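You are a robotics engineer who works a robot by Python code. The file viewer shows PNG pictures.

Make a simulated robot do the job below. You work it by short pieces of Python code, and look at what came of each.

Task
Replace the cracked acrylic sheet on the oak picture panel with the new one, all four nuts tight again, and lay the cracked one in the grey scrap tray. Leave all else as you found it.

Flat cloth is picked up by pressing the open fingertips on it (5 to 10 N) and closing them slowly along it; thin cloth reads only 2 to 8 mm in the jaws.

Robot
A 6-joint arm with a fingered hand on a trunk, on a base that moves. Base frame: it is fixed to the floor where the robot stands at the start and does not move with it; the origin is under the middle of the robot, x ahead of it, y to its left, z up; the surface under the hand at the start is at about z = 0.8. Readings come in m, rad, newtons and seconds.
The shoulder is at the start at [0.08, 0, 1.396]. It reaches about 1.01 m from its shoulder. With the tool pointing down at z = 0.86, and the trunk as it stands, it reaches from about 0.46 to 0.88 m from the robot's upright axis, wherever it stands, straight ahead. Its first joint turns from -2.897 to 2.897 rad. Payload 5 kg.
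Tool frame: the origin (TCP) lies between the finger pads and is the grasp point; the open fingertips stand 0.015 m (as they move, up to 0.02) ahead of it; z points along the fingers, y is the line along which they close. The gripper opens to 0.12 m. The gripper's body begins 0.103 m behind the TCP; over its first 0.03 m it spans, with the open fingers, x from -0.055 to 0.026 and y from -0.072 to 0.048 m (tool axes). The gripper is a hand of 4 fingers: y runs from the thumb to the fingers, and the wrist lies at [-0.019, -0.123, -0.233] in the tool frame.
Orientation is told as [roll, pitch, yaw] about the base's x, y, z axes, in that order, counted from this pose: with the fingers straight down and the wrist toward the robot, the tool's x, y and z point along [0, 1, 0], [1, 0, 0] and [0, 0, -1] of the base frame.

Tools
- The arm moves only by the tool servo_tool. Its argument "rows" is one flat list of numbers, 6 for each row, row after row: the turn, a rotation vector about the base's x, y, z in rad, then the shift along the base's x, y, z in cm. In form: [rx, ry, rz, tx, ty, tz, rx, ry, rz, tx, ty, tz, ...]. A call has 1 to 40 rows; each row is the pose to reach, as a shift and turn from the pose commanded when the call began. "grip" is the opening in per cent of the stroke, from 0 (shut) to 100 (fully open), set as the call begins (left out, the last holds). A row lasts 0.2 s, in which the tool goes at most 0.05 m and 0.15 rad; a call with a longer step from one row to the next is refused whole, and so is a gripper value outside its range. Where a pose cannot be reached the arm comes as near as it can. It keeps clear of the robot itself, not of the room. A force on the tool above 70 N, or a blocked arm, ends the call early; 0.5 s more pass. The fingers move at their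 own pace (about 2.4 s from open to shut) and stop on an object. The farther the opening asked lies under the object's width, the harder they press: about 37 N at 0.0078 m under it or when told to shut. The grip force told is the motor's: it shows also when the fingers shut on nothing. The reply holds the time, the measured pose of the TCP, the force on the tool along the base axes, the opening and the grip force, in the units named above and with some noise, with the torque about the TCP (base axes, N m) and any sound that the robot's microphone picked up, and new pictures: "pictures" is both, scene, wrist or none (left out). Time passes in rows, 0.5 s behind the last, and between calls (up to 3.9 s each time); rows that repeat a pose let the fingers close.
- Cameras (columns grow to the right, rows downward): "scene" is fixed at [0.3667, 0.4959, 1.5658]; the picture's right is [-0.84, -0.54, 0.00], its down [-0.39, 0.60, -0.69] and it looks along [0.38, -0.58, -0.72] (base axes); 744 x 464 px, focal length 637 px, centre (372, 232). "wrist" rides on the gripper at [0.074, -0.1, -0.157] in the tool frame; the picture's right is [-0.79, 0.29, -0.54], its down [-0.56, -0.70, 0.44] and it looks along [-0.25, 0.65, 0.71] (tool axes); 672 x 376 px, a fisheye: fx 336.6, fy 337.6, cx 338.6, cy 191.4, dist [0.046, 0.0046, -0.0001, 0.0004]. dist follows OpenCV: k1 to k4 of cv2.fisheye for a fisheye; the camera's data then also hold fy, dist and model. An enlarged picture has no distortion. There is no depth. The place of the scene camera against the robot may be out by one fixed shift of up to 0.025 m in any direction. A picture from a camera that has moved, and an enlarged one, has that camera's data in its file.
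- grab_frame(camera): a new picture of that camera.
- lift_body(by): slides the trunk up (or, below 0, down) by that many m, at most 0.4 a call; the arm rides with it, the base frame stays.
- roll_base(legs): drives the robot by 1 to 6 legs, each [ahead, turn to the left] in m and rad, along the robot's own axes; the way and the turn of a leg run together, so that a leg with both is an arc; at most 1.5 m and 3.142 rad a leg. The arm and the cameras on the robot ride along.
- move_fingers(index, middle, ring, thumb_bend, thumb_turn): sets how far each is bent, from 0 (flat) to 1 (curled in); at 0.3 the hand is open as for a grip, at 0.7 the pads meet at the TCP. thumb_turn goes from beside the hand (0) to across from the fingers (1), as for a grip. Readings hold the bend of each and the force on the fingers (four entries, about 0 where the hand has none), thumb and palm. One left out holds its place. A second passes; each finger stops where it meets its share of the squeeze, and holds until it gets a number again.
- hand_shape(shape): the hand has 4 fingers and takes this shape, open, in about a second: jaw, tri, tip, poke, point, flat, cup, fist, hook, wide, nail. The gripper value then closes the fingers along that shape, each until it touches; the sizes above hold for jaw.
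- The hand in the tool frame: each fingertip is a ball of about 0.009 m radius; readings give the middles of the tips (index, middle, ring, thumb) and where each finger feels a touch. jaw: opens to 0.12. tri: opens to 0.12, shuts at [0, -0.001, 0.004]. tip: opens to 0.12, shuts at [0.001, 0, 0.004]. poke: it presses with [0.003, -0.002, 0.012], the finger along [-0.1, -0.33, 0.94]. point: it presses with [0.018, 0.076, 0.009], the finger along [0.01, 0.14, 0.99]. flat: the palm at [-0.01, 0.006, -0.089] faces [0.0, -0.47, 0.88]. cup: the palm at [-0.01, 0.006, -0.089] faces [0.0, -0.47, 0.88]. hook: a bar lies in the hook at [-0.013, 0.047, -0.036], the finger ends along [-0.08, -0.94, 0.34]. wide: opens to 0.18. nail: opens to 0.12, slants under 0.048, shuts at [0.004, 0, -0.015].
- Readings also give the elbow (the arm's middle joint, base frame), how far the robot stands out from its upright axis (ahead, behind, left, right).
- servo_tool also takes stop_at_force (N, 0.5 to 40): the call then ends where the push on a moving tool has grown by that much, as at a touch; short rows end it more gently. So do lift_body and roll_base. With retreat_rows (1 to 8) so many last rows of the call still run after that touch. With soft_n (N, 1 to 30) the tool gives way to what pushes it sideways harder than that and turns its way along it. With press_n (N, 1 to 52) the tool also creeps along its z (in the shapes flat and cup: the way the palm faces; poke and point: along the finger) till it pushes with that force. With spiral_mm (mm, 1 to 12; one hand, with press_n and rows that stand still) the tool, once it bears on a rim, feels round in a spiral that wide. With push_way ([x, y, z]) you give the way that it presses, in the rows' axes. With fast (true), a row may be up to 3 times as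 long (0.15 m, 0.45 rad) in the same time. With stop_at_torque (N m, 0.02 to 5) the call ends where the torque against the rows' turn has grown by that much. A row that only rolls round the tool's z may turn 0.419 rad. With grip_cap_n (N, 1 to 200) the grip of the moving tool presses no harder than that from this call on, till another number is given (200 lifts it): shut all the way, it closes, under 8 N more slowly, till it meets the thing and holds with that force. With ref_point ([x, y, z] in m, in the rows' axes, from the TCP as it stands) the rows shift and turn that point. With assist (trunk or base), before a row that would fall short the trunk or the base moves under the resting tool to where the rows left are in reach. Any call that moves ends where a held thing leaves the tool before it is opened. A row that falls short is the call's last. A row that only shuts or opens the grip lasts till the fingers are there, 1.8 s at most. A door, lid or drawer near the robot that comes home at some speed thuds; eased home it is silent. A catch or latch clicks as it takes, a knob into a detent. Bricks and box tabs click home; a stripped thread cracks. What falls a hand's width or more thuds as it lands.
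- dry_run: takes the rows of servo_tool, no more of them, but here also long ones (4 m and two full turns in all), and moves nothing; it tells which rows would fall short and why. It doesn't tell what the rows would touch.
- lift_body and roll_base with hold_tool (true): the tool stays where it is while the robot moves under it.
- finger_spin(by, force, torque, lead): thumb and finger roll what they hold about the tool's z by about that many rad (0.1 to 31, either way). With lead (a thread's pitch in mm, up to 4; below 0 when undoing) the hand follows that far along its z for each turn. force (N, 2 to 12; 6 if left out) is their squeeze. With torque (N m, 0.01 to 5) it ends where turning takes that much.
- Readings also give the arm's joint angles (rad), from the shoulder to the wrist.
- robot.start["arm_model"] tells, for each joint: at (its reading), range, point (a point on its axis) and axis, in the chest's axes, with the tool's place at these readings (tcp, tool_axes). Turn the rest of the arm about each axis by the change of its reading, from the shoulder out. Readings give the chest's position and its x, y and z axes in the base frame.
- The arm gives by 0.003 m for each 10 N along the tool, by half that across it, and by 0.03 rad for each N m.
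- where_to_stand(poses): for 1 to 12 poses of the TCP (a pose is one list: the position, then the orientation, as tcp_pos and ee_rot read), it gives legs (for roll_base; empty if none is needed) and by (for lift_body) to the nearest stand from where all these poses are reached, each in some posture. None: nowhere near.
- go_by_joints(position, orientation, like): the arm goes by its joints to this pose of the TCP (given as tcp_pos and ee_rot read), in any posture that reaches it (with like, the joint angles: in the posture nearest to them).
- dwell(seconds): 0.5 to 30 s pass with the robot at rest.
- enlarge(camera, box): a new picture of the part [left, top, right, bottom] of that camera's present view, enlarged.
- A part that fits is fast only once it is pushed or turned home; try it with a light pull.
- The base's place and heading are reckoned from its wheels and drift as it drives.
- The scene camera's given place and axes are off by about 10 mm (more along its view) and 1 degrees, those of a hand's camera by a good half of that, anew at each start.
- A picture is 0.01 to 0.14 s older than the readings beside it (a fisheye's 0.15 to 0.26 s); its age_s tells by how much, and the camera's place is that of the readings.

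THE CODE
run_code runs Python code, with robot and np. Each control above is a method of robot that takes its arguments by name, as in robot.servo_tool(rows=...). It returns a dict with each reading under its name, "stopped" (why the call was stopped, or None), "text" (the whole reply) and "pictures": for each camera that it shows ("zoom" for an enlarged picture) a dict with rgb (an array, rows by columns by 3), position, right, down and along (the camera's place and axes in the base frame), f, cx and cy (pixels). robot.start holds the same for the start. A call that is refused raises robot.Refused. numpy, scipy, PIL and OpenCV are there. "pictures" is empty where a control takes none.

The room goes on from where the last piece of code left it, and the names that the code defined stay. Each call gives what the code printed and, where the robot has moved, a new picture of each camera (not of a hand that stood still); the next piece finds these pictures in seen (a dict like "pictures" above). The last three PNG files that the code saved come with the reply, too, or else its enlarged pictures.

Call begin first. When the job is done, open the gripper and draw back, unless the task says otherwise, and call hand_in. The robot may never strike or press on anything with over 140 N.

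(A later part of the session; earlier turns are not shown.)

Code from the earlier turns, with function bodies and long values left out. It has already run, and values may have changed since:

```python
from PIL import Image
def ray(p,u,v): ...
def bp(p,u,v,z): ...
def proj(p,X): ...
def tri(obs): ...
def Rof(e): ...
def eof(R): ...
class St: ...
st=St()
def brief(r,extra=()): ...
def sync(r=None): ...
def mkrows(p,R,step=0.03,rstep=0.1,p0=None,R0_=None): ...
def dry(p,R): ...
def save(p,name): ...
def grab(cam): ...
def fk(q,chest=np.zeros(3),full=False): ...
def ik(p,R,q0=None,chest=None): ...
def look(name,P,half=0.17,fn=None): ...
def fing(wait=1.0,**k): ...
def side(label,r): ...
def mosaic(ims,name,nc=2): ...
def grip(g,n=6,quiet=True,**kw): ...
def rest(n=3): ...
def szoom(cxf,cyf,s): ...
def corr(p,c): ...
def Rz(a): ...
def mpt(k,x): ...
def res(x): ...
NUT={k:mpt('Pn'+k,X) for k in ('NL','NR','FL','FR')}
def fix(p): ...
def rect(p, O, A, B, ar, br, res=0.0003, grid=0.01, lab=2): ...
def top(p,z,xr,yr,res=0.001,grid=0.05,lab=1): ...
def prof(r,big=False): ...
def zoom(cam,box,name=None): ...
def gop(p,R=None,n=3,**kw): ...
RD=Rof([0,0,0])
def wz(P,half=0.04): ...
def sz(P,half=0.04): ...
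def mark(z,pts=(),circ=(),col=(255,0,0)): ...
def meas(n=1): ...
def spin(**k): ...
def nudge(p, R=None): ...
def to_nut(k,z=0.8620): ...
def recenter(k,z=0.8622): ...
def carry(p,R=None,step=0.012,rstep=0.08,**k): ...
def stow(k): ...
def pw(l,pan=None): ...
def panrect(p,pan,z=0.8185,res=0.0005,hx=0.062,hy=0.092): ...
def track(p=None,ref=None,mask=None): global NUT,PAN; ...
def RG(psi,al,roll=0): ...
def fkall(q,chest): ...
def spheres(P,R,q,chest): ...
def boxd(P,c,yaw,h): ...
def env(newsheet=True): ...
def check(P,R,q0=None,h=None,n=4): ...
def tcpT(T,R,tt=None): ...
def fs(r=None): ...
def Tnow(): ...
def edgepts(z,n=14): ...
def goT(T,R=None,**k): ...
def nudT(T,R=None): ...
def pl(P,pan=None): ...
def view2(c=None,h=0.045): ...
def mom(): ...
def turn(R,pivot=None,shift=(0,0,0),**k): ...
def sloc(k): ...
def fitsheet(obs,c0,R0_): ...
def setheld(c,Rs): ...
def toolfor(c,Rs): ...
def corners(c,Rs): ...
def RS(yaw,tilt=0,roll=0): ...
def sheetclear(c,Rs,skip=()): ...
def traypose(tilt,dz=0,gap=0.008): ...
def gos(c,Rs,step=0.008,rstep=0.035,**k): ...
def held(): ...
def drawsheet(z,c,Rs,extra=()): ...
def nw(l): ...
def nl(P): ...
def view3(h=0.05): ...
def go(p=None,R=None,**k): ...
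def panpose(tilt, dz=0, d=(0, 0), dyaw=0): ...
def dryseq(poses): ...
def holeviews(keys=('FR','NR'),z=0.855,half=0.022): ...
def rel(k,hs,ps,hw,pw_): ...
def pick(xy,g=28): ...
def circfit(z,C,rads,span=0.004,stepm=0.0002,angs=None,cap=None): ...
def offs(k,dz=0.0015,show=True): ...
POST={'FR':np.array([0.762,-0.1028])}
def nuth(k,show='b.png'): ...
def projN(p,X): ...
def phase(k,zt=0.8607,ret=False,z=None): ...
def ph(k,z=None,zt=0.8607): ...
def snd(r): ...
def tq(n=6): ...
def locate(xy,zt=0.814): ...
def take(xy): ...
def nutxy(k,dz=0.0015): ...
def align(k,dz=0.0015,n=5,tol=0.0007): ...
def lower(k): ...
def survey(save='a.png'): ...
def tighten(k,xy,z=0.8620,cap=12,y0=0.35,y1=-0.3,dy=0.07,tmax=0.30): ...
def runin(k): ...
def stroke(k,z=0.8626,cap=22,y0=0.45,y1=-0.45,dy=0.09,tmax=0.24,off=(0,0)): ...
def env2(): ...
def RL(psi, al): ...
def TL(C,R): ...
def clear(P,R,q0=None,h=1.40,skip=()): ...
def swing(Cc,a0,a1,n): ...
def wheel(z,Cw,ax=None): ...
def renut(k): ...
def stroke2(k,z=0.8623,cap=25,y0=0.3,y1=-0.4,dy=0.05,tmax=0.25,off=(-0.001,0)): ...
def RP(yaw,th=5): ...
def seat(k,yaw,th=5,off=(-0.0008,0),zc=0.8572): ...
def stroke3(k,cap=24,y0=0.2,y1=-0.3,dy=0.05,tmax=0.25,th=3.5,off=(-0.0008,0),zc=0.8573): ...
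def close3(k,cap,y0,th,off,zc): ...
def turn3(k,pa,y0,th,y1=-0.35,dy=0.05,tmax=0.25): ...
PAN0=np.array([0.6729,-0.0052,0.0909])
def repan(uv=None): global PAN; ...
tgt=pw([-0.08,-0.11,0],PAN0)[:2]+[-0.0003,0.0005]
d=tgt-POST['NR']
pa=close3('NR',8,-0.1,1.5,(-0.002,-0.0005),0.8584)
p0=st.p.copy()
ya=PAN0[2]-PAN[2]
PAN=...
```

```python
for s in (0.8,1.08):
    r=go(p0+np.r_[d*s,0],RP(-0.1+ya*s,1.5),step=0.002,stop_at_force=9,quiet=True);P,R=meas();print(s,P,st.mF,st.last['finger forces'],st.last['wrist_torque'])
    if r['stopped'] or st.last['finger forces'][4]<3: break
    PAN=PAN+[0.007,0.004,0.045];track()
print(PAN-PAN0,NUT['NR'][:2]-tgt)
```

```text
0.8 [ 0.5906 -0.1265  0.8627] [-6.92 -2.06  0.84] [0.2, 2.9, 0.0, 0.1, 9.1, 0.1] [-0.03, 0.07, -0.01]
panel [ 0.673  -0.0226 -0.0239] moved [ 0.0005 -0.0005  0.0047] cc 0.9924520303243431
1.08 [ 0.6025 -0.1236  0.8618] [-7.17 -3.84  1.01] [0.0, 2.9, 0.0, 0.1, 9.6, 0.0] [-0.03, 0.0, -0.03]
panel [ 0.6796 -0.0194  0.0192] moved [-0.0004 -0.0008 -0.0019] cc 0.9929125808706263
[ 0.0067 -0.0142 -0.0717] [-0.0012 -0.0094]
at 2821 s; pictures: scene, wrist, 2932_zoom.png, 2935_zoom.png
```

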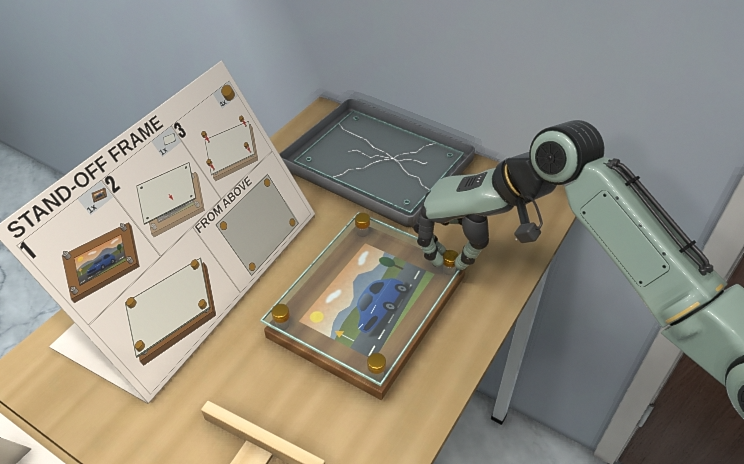

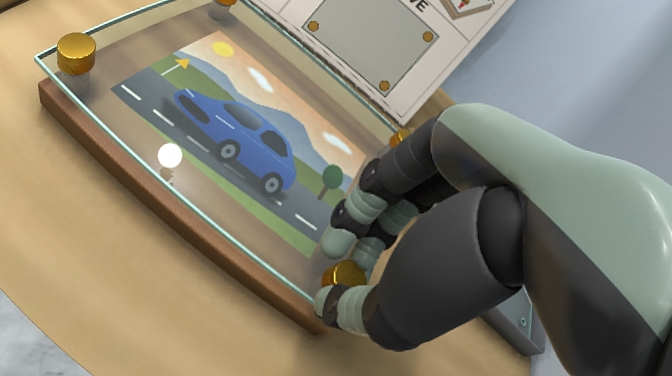

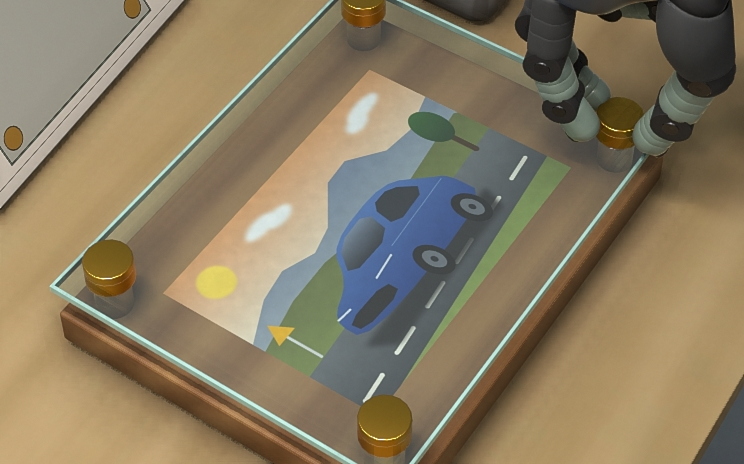

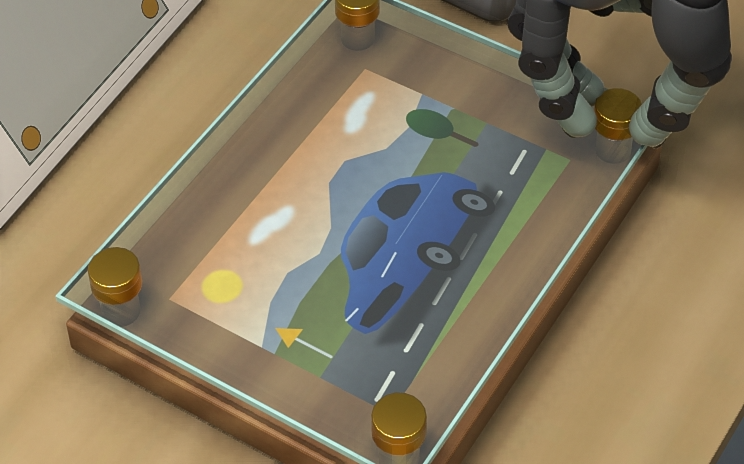

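```python
go(st.p+[-0.003,-0.002,0],step=0.002,quiet=True)
r=grip(32,5);snd(r)
go(st.p+[0,0,0.035],step=0.006,quiet=True)
go([0.62,-0.25,0.91],RD,quiet=True)
survey('a.png')
go([0.68,0.0,0.91],RD,quiet=True);go(np.r_[POST['FL'],0.90],RD,quiet=True);go(np.r_[POST['FL'],0.87],RD,step=0.01,quiet=True)
pa=close3('FL',22,0.25,1.5,(-0.003,-0.0008),0.8582)
```

```text
panel [ 0.6796 -0.0194  0.0193] moved [-0.     -0.      0.0001] cc 0.9928779000402401
FL [0.7568 0.0923] [-0.0007  0.0002] 6.186
FR [ 0.7611 -0.1274] [-0.0006  0.0004] 5.973672
NL [0.5965 0.0893] [-0.001   0.0002] 6.4009686
NR [ 0.601  -0.1304] [-0.0007  0.0005] 6.617298
err [0.6544 0.0571 0.2131]
[-1.14 -0.86 -0.2 ] [7.7, 7.9, 0.0, 0.1, 15.8, 0.0] 0.0149
[[0.0086, 0.0118, 0.0055], [-0.009, 0.0116, 0.0043], None, [0.0004, -0.0113, 0.0051]]
[[ 0.0119  0.0159  0.0044]
 [-0.0118  0.0165  0.0044]
 [-0.0001 -0.0186  0.0037]]
[array([0.0057, 0.0113, 0.8576]), array([ 0.0116, -0.0053,  0.8589]), None, array([-0.0131, -0.0045,  0.8562])]
at 2839 s; pictures: scene, wrist, a.png
```

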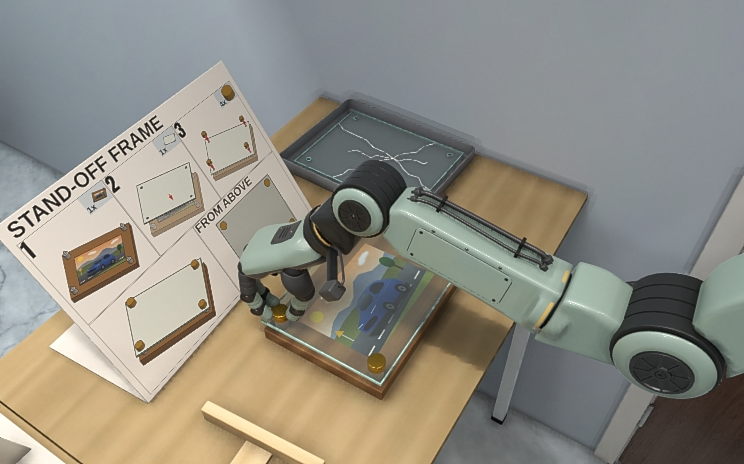

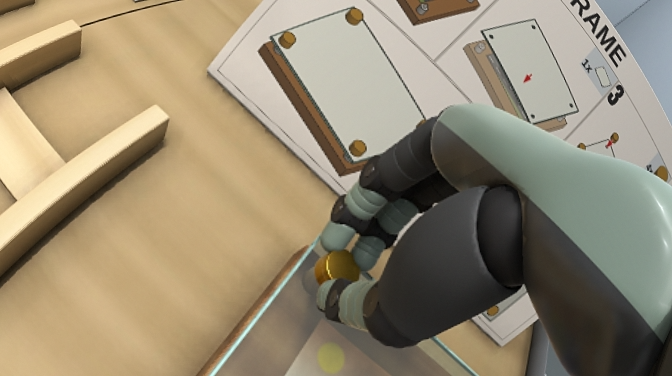

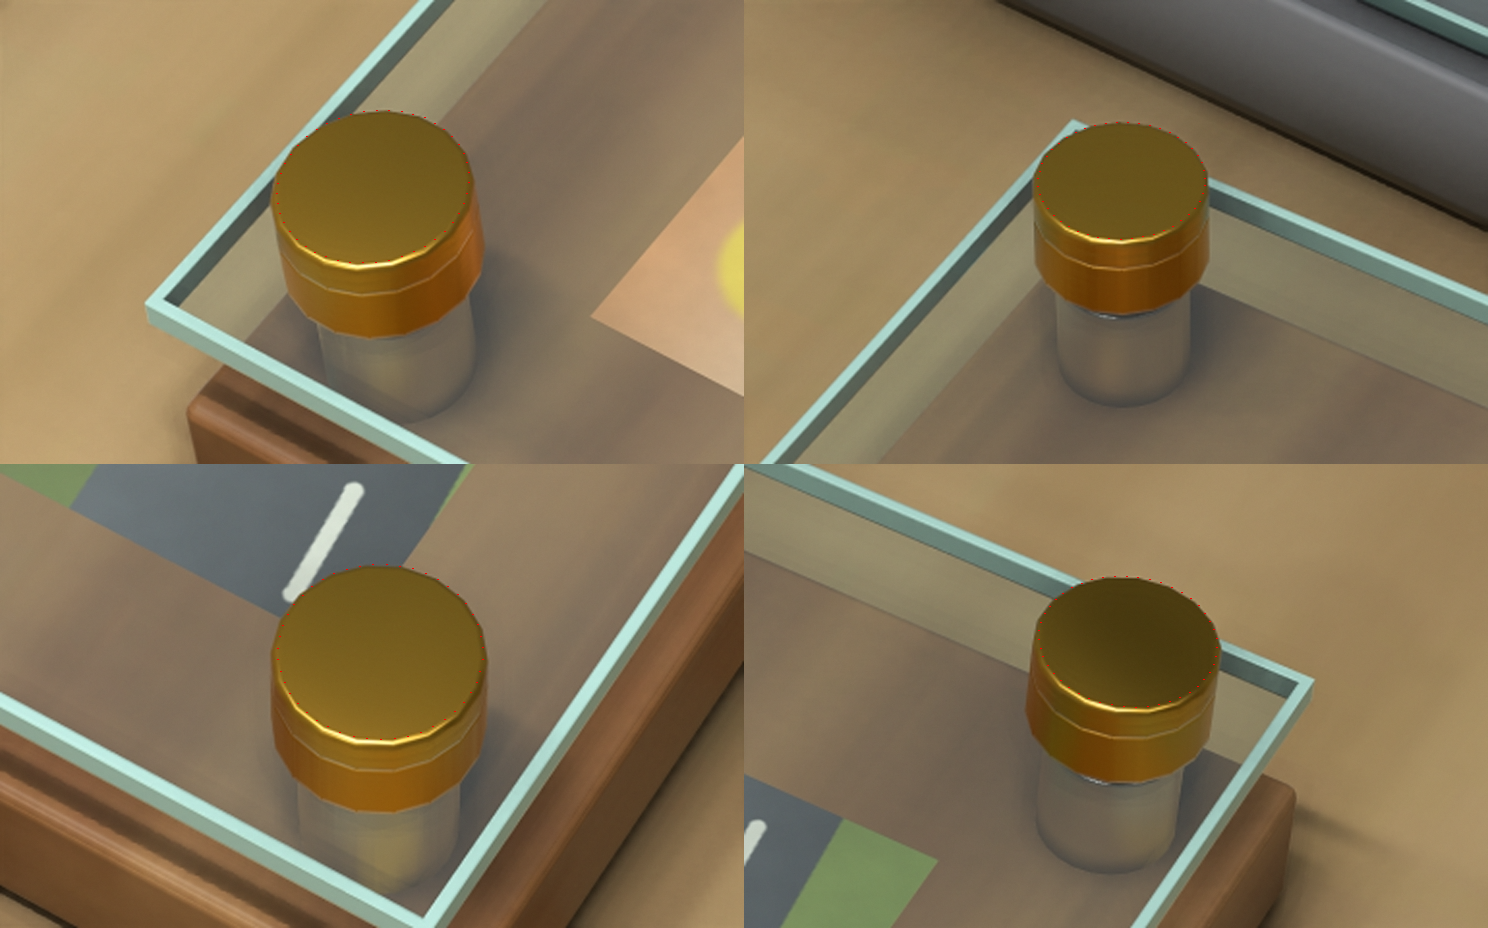

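```python
tgt=pw([0.08,0.11,0],PAN0)[:2]+[-0.0004,0.0002];d=tgt-POST['FL'];print(d)
p0=st.p.copy()
for s in (0.6,1.12):
    r=go(p0+np.r_[d*s,0],RP(0.25+0.05*s,1.5),step=0.002,stop_at_force=10,quiet=True);P,R=meas();print(s,P,st.mF,st.last['finger forces'],st.last['wrist_torque'],st.last['touch'])
    if r['stopped'] or st.last['finger forces'][4]<3: break
    PAN=PAN+[-0.003,0.006,0.03];track()
print(PAN-PAN0,NUT['FL'][:2]-tgt)
for i in range(3):
    P,R=meas()
    if np.linalg.norm(st.mF[:2])<2.5: break
    go(st.p+np.r_[st.mF[:2]*0.0003,0],quiet=True)
print(st.mF)
```

```text
[-0.0146  0.0195]
0.6 [0.7457 0.1017 0.8624] [ 0.73 -5.04 -0.34] [9.3, 13.0, 0.0, 0.0, 20.3, 0.0] [-0.06, 0.0, 0.08] [[0.0076, 0.0108, 0.0042], [-0.009, 0.0119, 0.0048], None, [-0.0008, -0.0104, 0.0029]]
panel [ 0.6777 -0.0141  0.0583] moved [ 0.0011 -0.0007  0.009 ] cc 0.9161190837120804
1.12 [0.74   0.1113 0.8625] [ 2.32 -5.19 -0.11] [10.6, 13.7, 0.0, 0.0, 19.5, 0.0] [-0.04, 0.01, 0.08] [[0.0069, 0.011, 0.0037], [-0.0093, 0.0112, 0.0047], None, [-0.0014, -0.0097, 0.0047]]
panel [ 0.6758 -0.0079  0.1004] moved [0.0012 0.0002 0.0122] cc 0.9138806673789844
[ 0.0029 -0.0027  0.0095] [ 0.0022 -0.0023]
[ 1.14 -2.83 -0.14]
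at 2847 s; pictures: scene, wrist, 2962_zoom.png, 2965_zoom.png
```

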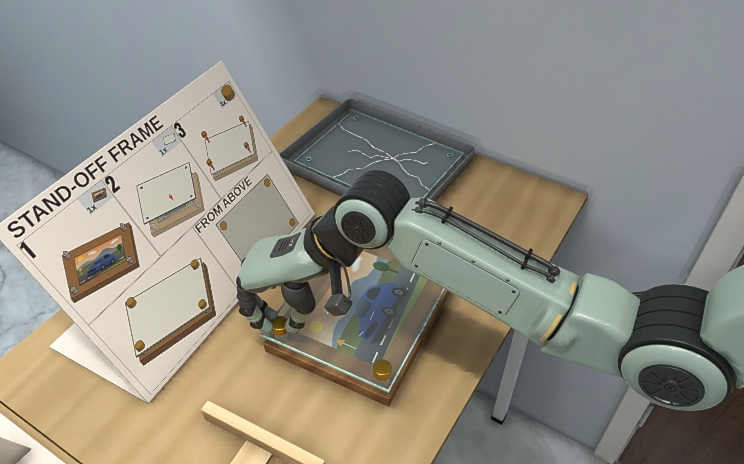

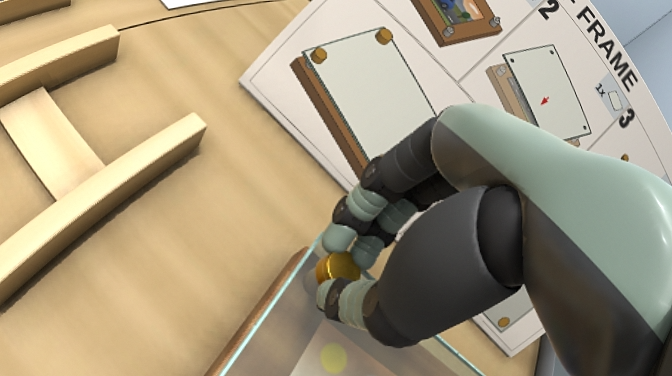

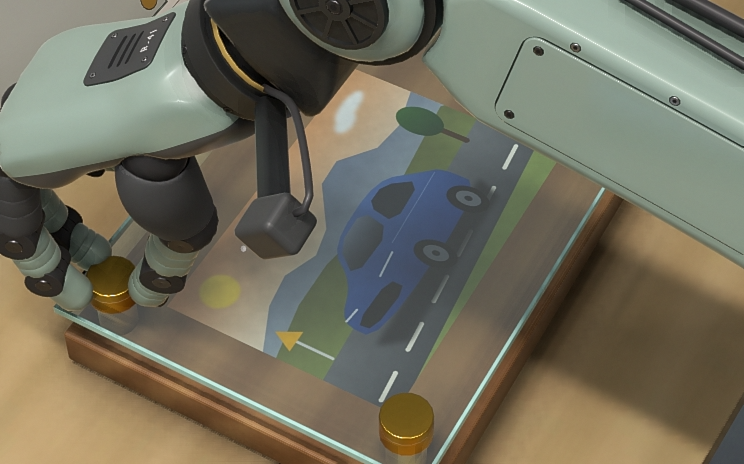

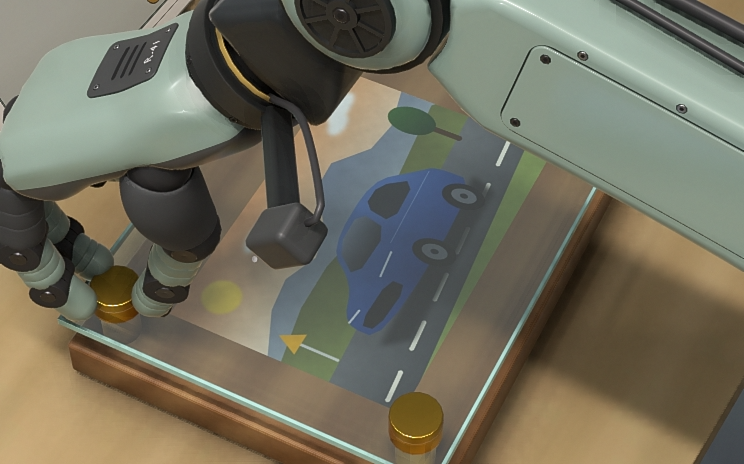

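```python
r=grip(32,5);snd(r);go(st.p+[0,0,0.003],quiet=True)
POST['FL']=NUT['FL'][:2]+[-0.0003,0.0002];renut('FL')
pa=close3('FL',22,0.25,1.5,(-0.003,-0.0008),0.8582)
if st.last['touch'][1][2]<0.008: a,t=turn3('FL',pa,0.25,1.5,tmax=0.235,y1=-0.2)
```

```text
FL [0.744  0.1102] [-0.0001  0.0005] 5.7651896
err [-0.084  -0.3182  0.2138]
[ 1.21  0.   -0.29] [7.6, 8.6, 0.0, 0.0, 13.6, 0.0] 0.0165
[[0.0078, 0.0113, 0.0044], [-0.0083, 0.0107, 0.005], None, [0.0003, -0.0109, 0.0019]]
[[ 0.0107  0.0156  0.005 ]
 [-0.0112  0.0153  0.0047]
 [-0.0004 -0.0177  0.0033]]
[array([0.0052, 0.0102, 0.8587]), array([ 0.0103, -0.0051,  0.858 ]), None, array([-0.0131, -0.0046,  0.8593])]
  hand -0.05 nut 0.00 (1.0) Tz 0.020 F [0.9 1.2 0.1] ff 9.8 9.7 15.9 [0.8591, 0.8585, None, 0.8586] thumb x -0.0001
  hand -0.10 nut -0.00 (1.2) Tz 0.037 F [ 0.8 -0.3  0.4] ff 8.3 9.1 13.5 [0.8586, 0.8578, None, 0.8578] thumb x -0.0014
  hand -0.15 nut -0.01 (1.1) Tz 0.087 F [-0.1  0.7  0.4] ff 12.4 10.1 18.9 [0.8591, 0.8584, None, 0.8587] thumb x -0.001
  hand -0.19 nut -0.02 (1.1) Tz 0.157 F [-1.6  2.3  0. ] ff 13.1 9.5 19.7 [0.8591, 0.8584, None, 0.8579] thumb x -0.0009
  hand -0.24 nut -0.05 (1.2) Tz 0.200 F [-0.6  0.3 -0.1] ff 14.4 12.0 20.6 [0.8589, 0.8577, None, 0.8585] thumb x -0.0005
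  hand -0.29 nut -0.04 (0.8) Tz 0.270 F [-1.2  1.2  0. ] ff 13.8 9.5 20.6 [0.8589, 0.8596, None, 0.8584] thumb x 0.0013
stroke: nut turned -0.06, peak 0.270
at 2870 s; pictures: scene, wrist, 3011_zoom.png, 3016_zoom.png, 3020_zoom.png
```

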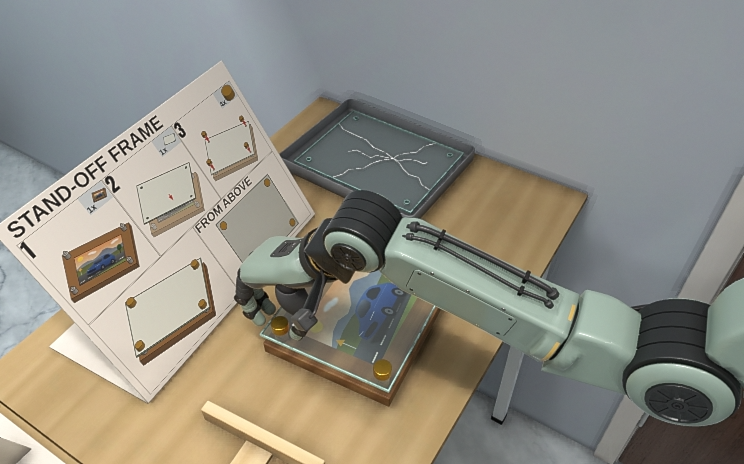

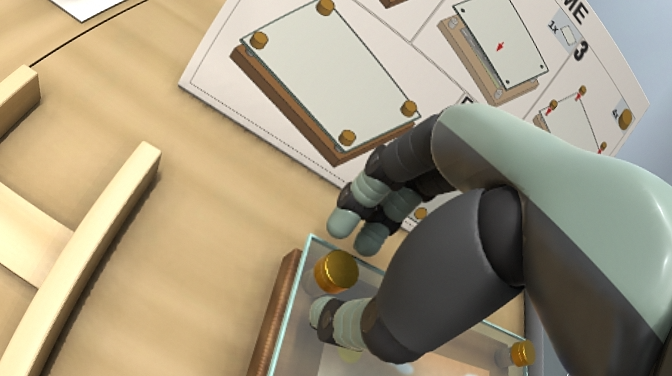

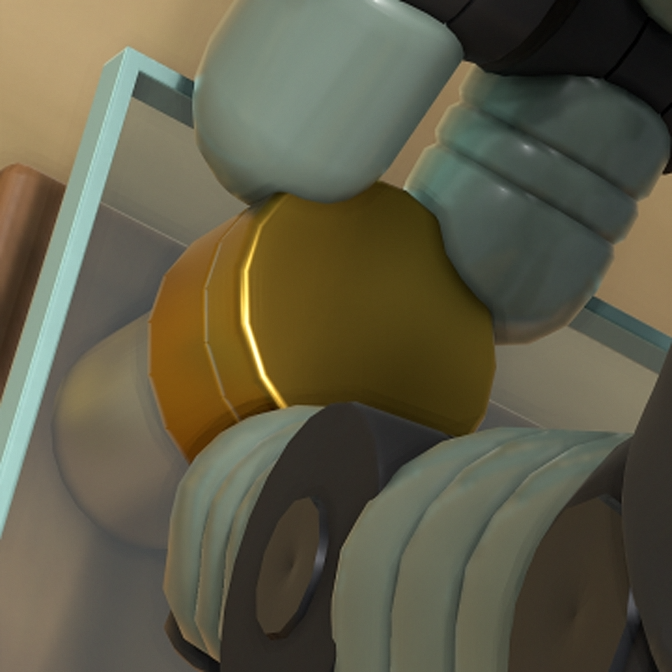

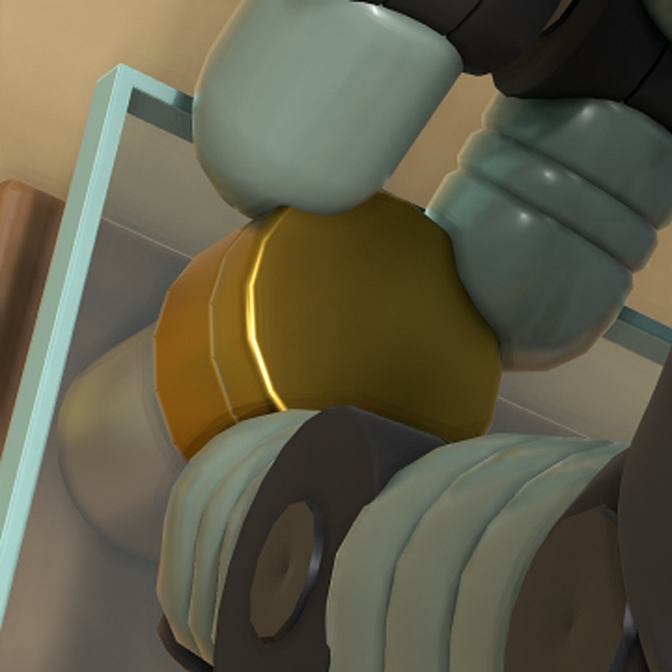

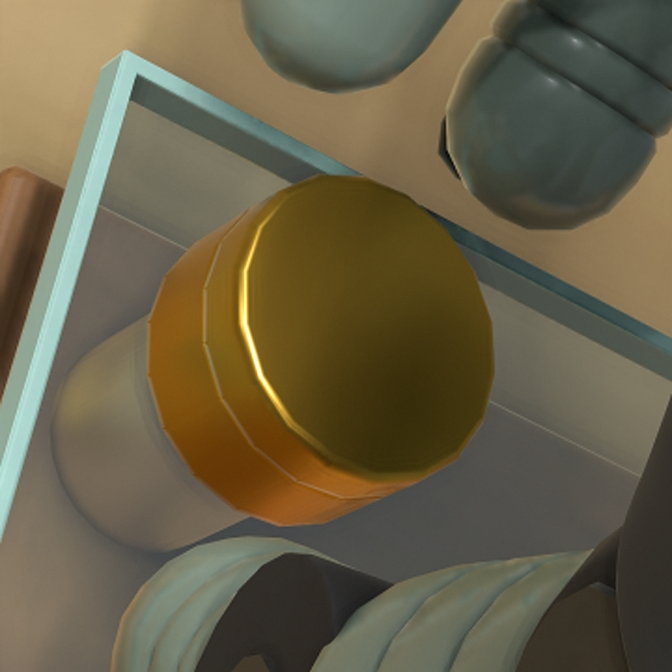

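```python
go(st.p+[0,0,0.035],step=0.006,quiet=True)
go([0.68,0.0,0.91],RD,quiet=True);go([0.62,-0.25,0.91],RD,quiet=True)
survey('a.png')
go(np.r_[POST['NR'],0.90],RD,quiet=True);go(np.r_[POST['NR'],0.87],RD,step=0.01,quiet=True)
pa=close3('NR',22,0.25,1.5,(-0.003,-0.0008),0.8582)
if st.last['touch'][1][2]<0.008: a,t=turn3('NR',pa,0.25,1.5,tmax=0.235,y1=-0.15)
mark(sz(np.r_[POST['NR'],0.853],0.035),[],[(np.r_[POST['NR'],0.8607],0.012)]).save('b.png')
```

```text
panel [ 0.6759 -0.0078  0.1024] moved [0.0001 0.0001 0.002 ] cc 0.9952489158795504
FL [0.7439 0.1101] [-0.0003  0.0003] 6.0013156
FR [ 0.7665 -0.1086] [-0.0002  0.0004] 6.25641
NL [0.5845 0.0938] [-0.0006  0.0003] 6.3887134
NR [ 0.6073 -0.1248] [-0.0003  0.0006] 6.5252495
err [-0.133  -1.6124 -1.3856]
[-0.75  0.59  0.29] [7.5, 6.3, 0.0, 0.0, 12.9, 0.0] 0.0188
[[0.0066, 0.0113, 0.0044], [-0.0081, 0.0109, 0.0037], None, [-0.0006, -0.0108, 0.0033]]
[[ 0.0109  0.0169  0.0052]
 [-0.0117  0.0161  0.0039]
 [-0.0002 -0.0188  0.0031]]
[array([0.0052, 0.0079, 0.8571]), array([ 0.0098, -0.0061,  0.8578]), None, array([-0.0131, -0.0065,  0.8563])]
  hand -0.05 nut -0.01 (1.0) Tz 0.053 F [0.3 1.2 0.5] ff 8.5 7.2 12.7 [0.8565, 0.8578, None, 0.8572] thumb x -0.0005
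  hand -0.10 nut -0.02 (0.8) Tz 0.067 F [-0.3  1.1  0. ] ff 9.9 8.7 18.5 [0.8571, 0.8581, None, 0.8567] thumb x -0.0014
  hand -0.14 nut -0.03 (0.7) Tz 0.127 F [0.1 0.4 0.3] ff 11.9 8.6 19.2 [0.857, 0.8576, None, 0.8569] thumb x -0.001
  hand -0.19 nut -0.03 (0.7) Tz 0.133 F [ 0.  -1.1  0. ] ff 15.0 9.5 20.2 [0.8561, 0.8575, None, 0.8568] thumb x -0.0008
  hand -0.24 nut -0.03 (0.7) Tz 0.237 F [-0.7  0.5  0.5] ff 15.5 8.4 20.4 [0.8572, 0.8581, None, 0.8567] thumb x 0.0
stroke: nut turned -0.04, peak 0.237
at 2900 s; pictures: scene, wrist, a.png, b.png
```

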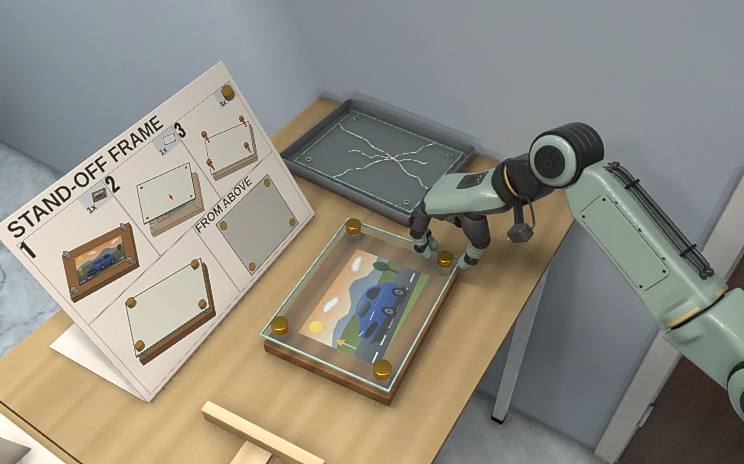

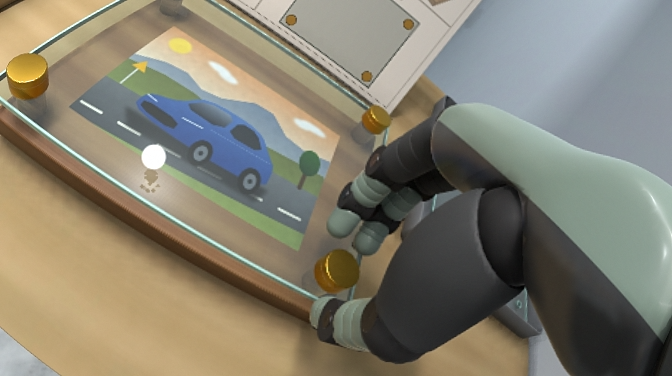

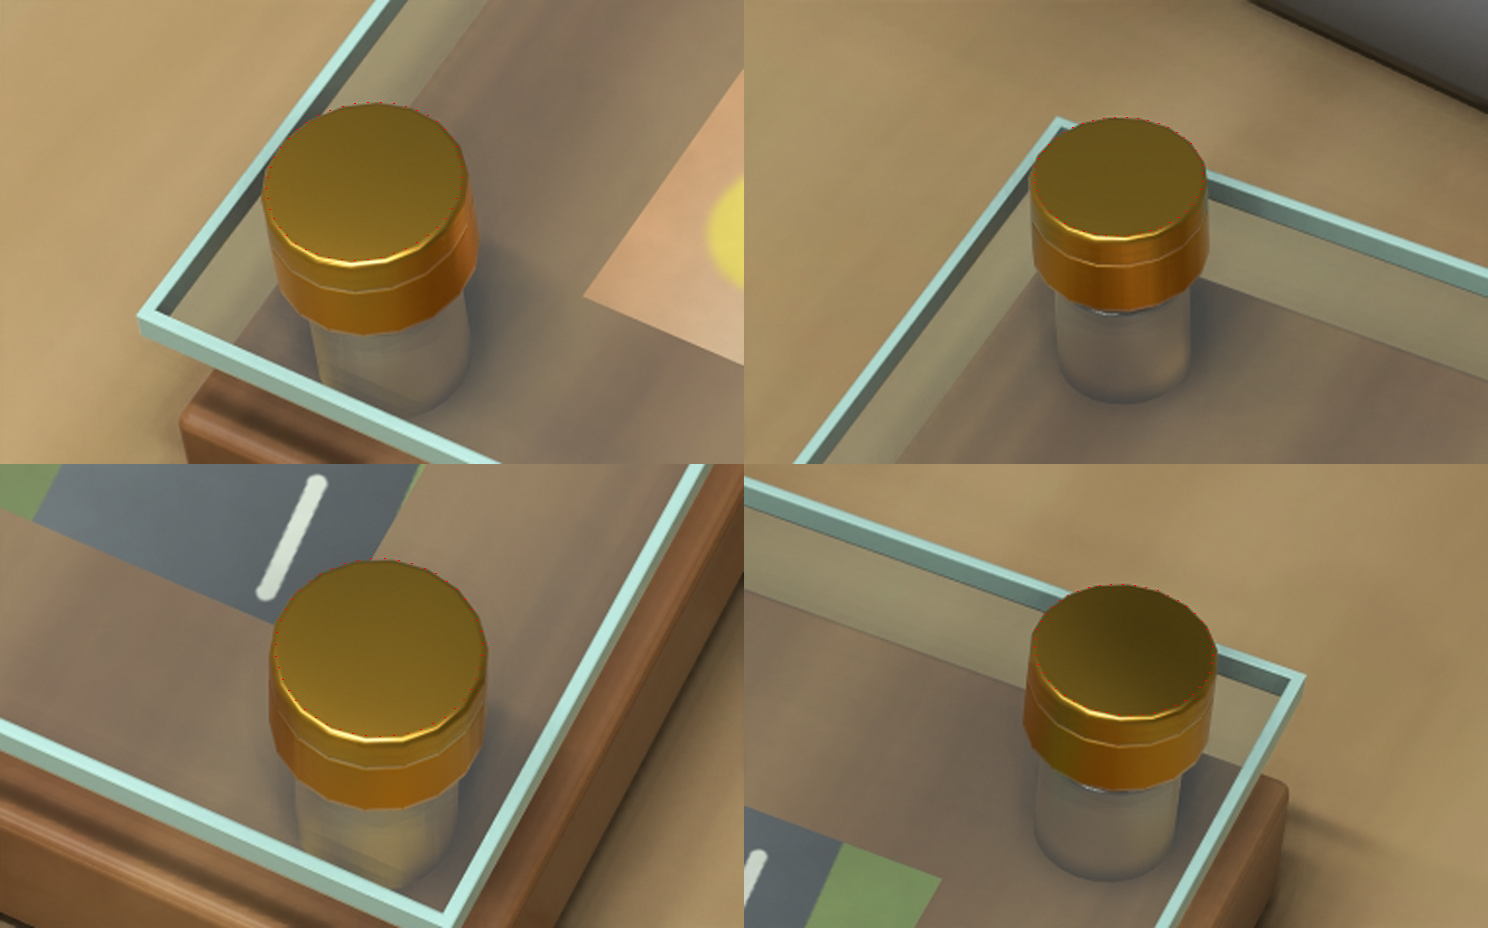

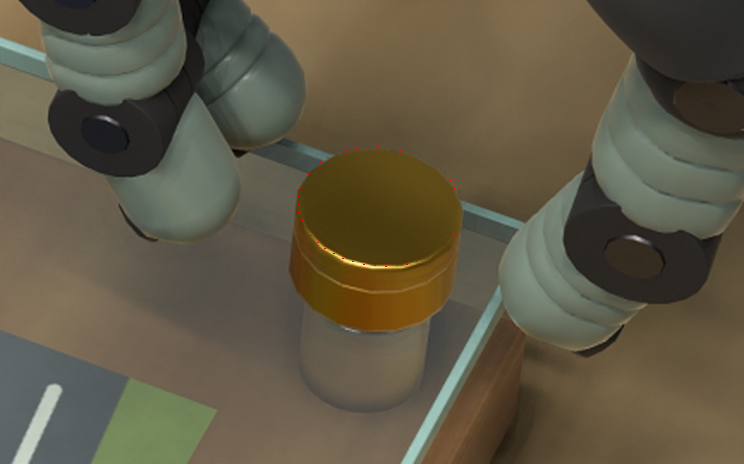

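```python
go(st.p+[0,0,0.04],step=0.006,quiet=True)
go([0.58,-0.20,1.0],RD,quiet=True)
r=robot.hand_shape(shape='jaw');st.last=r
r=grip(100,8,grip_cap_n=200)
go([0.54,-0.22,1.05],RD,quiet=True)
robot.dwell(seconds=3)
survey('a.png');print('from start',PAN-PAN0)
s=grab('scene')
mosaic([Image.fromarray(robot.start['pictures']['scene']['rgb']),Image.fromarray(s['rgb'])],'b.png')
mosaic([Image.fromarray(sz(pw([0,0,0.83]),0.14)['rgb']),Image.fromarray(sz([0.857,-0.32,0.81],0.13)['rgb'])],'c.png')
brief(robot.dwell(seconds=1))
```

```text
panel [ 0.6759 -0.0078  0.1024] moved [ 0. -0. -0.] cc 0.9952459937463332
FL [0.7438 0.1101] [-0.0004  0.0003] 6.0012
FR [ 0.7665 -0.1086] [-0.0002  0.0004] 6.1786065
NL [0.5844 0.0937] [-0.0007  0.0002] 6.3709683
NR [ 0.6072 -0.1248] [-0.0004  0.0006] 6.084877
from start [ 0.003  -0.0026  0.0115]
t 2910.8 stop None pos [0.5402, -0.2192, 1.0529] rot [-0.007, 0.063, -0.098] F [0.3, 0.3, 0.0] T [-0.02, 0.0, 0.0] w 0.1152 g 0.0 ff [0.0, 0.0, 0.0, 0.0, 0.0, 0.1]
   | mean force: [-0.05, -0.03, 0.17]
at 2911 s; pictures: scene, wrist, a.png, b.png, c.png
```

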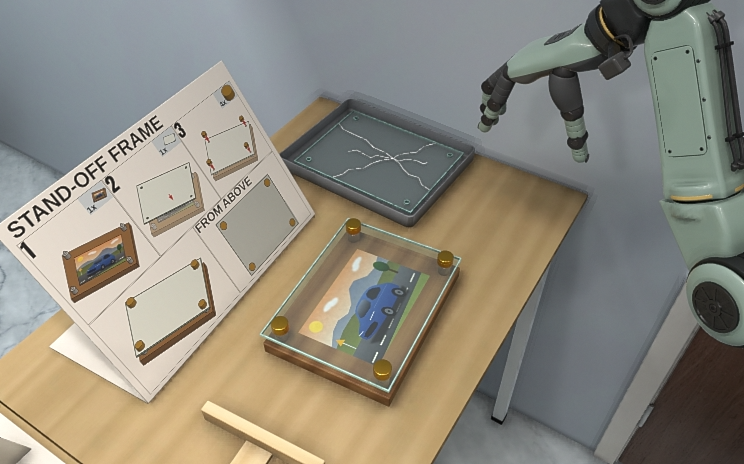

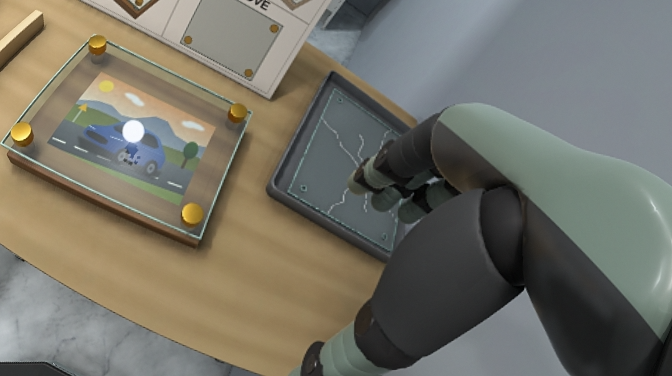

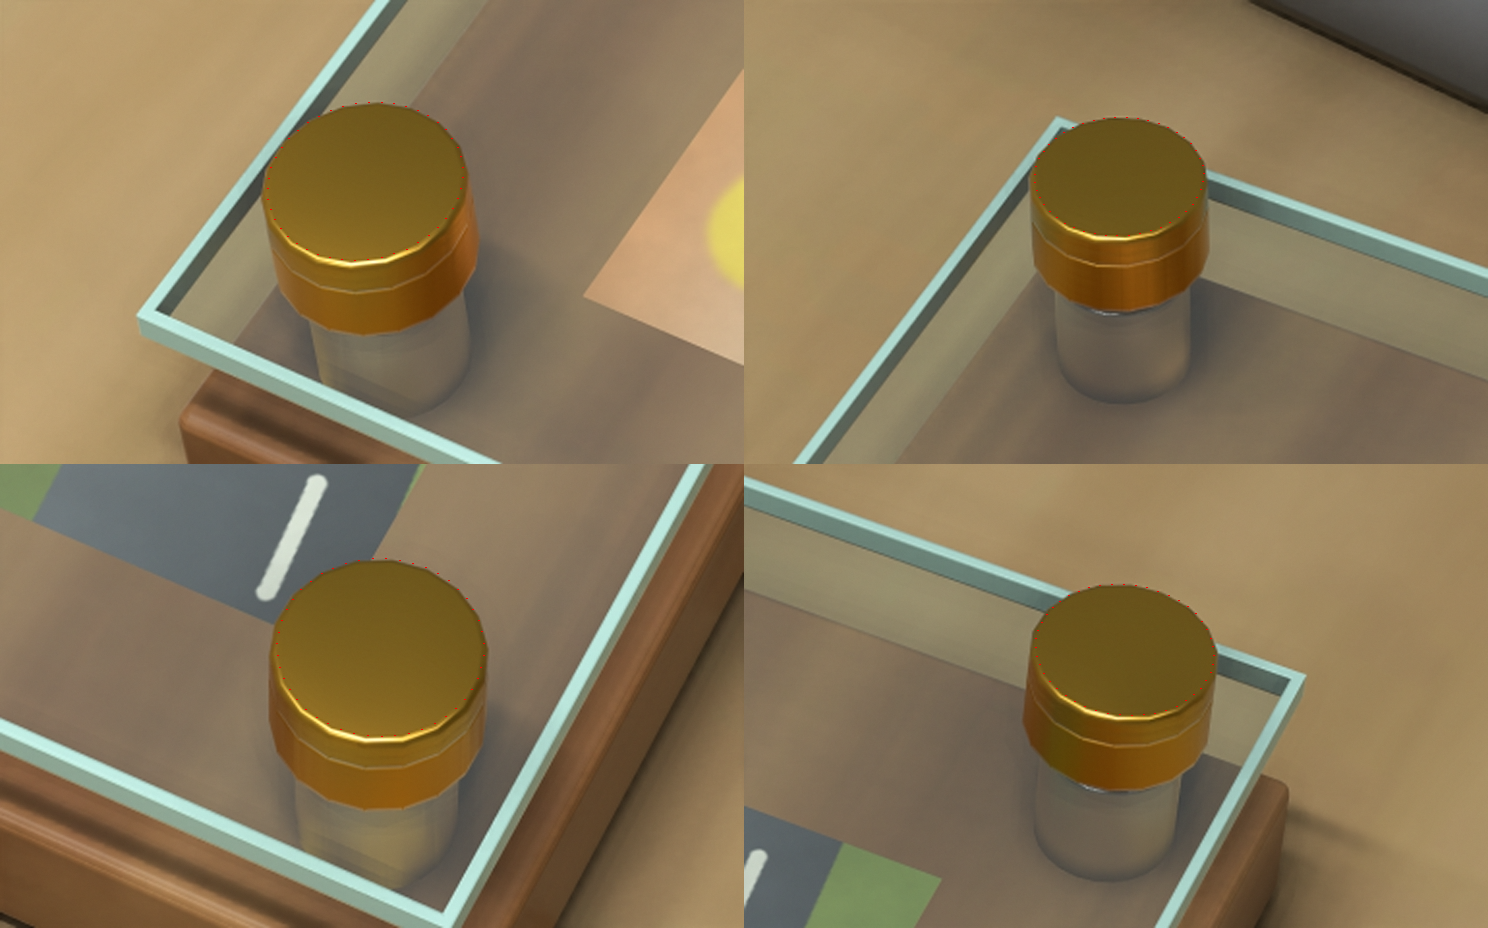

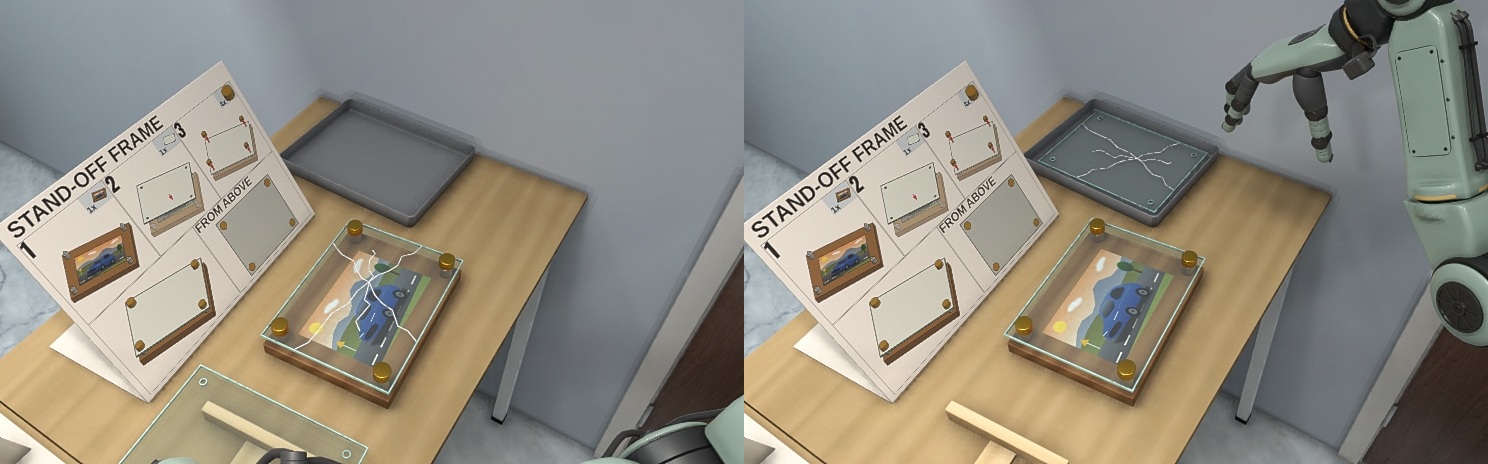

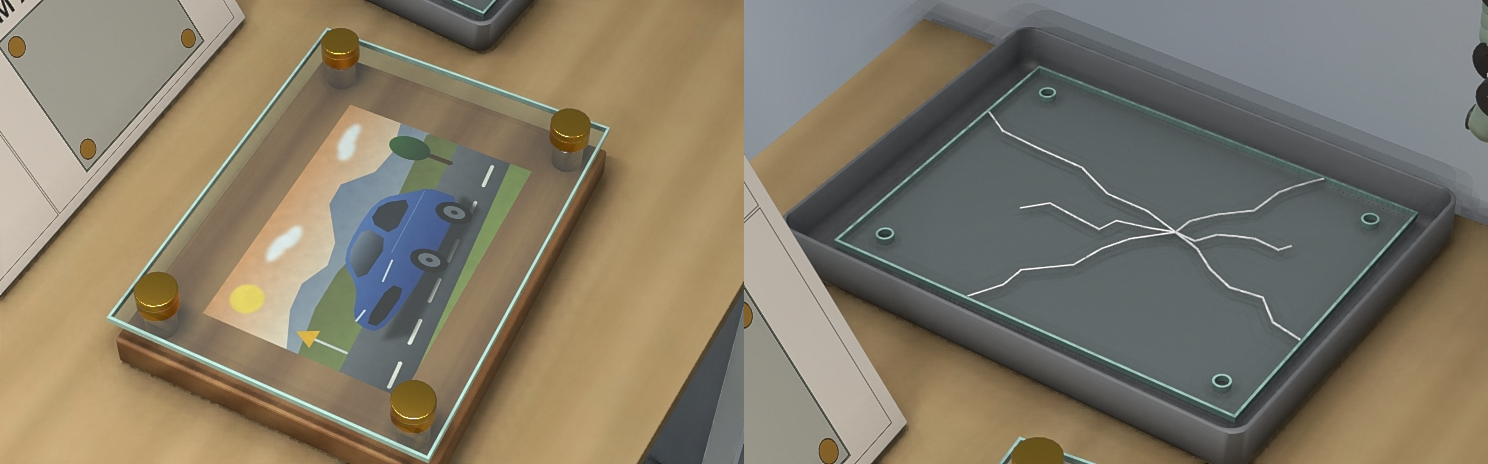

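```python
sync();go([0.59,-0.20,1.02],RD,step=0.015,quiet=True)
brief(robot.dwell(seconds=2),('joint angles',));p=track()
```

```text
t 2914.2 stop None pos [0.5898, -0.2008, 1.0171] rot [-0.002, 0.059, -0.103] F [-0.1, 0.5, -0.4] T [0.01, -0.02, 0.01] w 0.1152 g 0.1 ff [0.0, 0.0, 0.0, 0.1, 0.0, 0.0]
   | mean force: [-0.08, -0.1, -0.12]
   | joint angles: [0.482, 0.379, 0.0, 1.993, 0.211, -1.813, -0.269]
panel [ 0.6759 -0.0078  0.1024] moved [-0.  0.  0.] cc 0.9952507095138086
at 2914 s; pictures: scene, wrist, 3099_zoom.png
```

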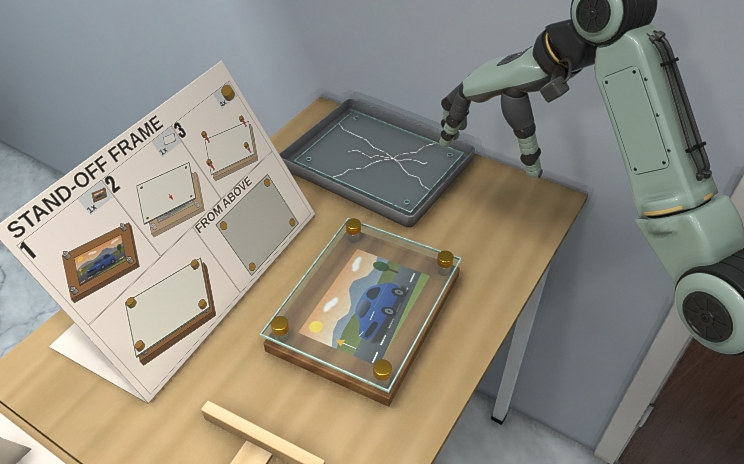

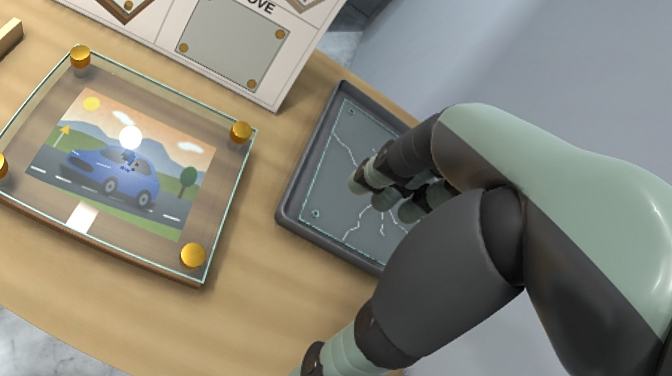

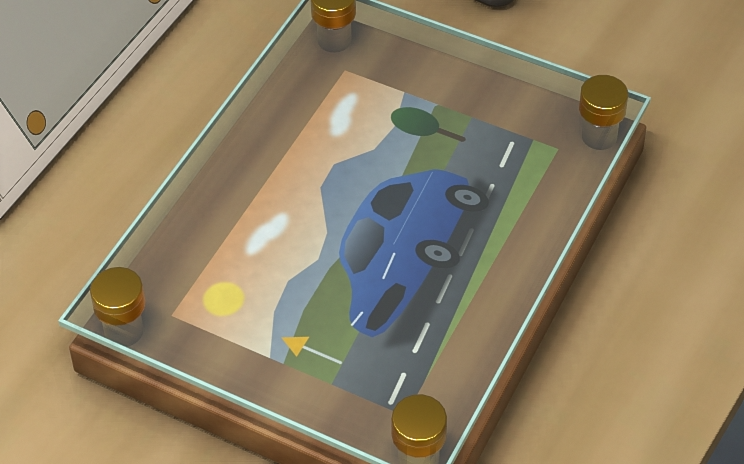

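Request:
hand_in()

```text
Handed in.
```

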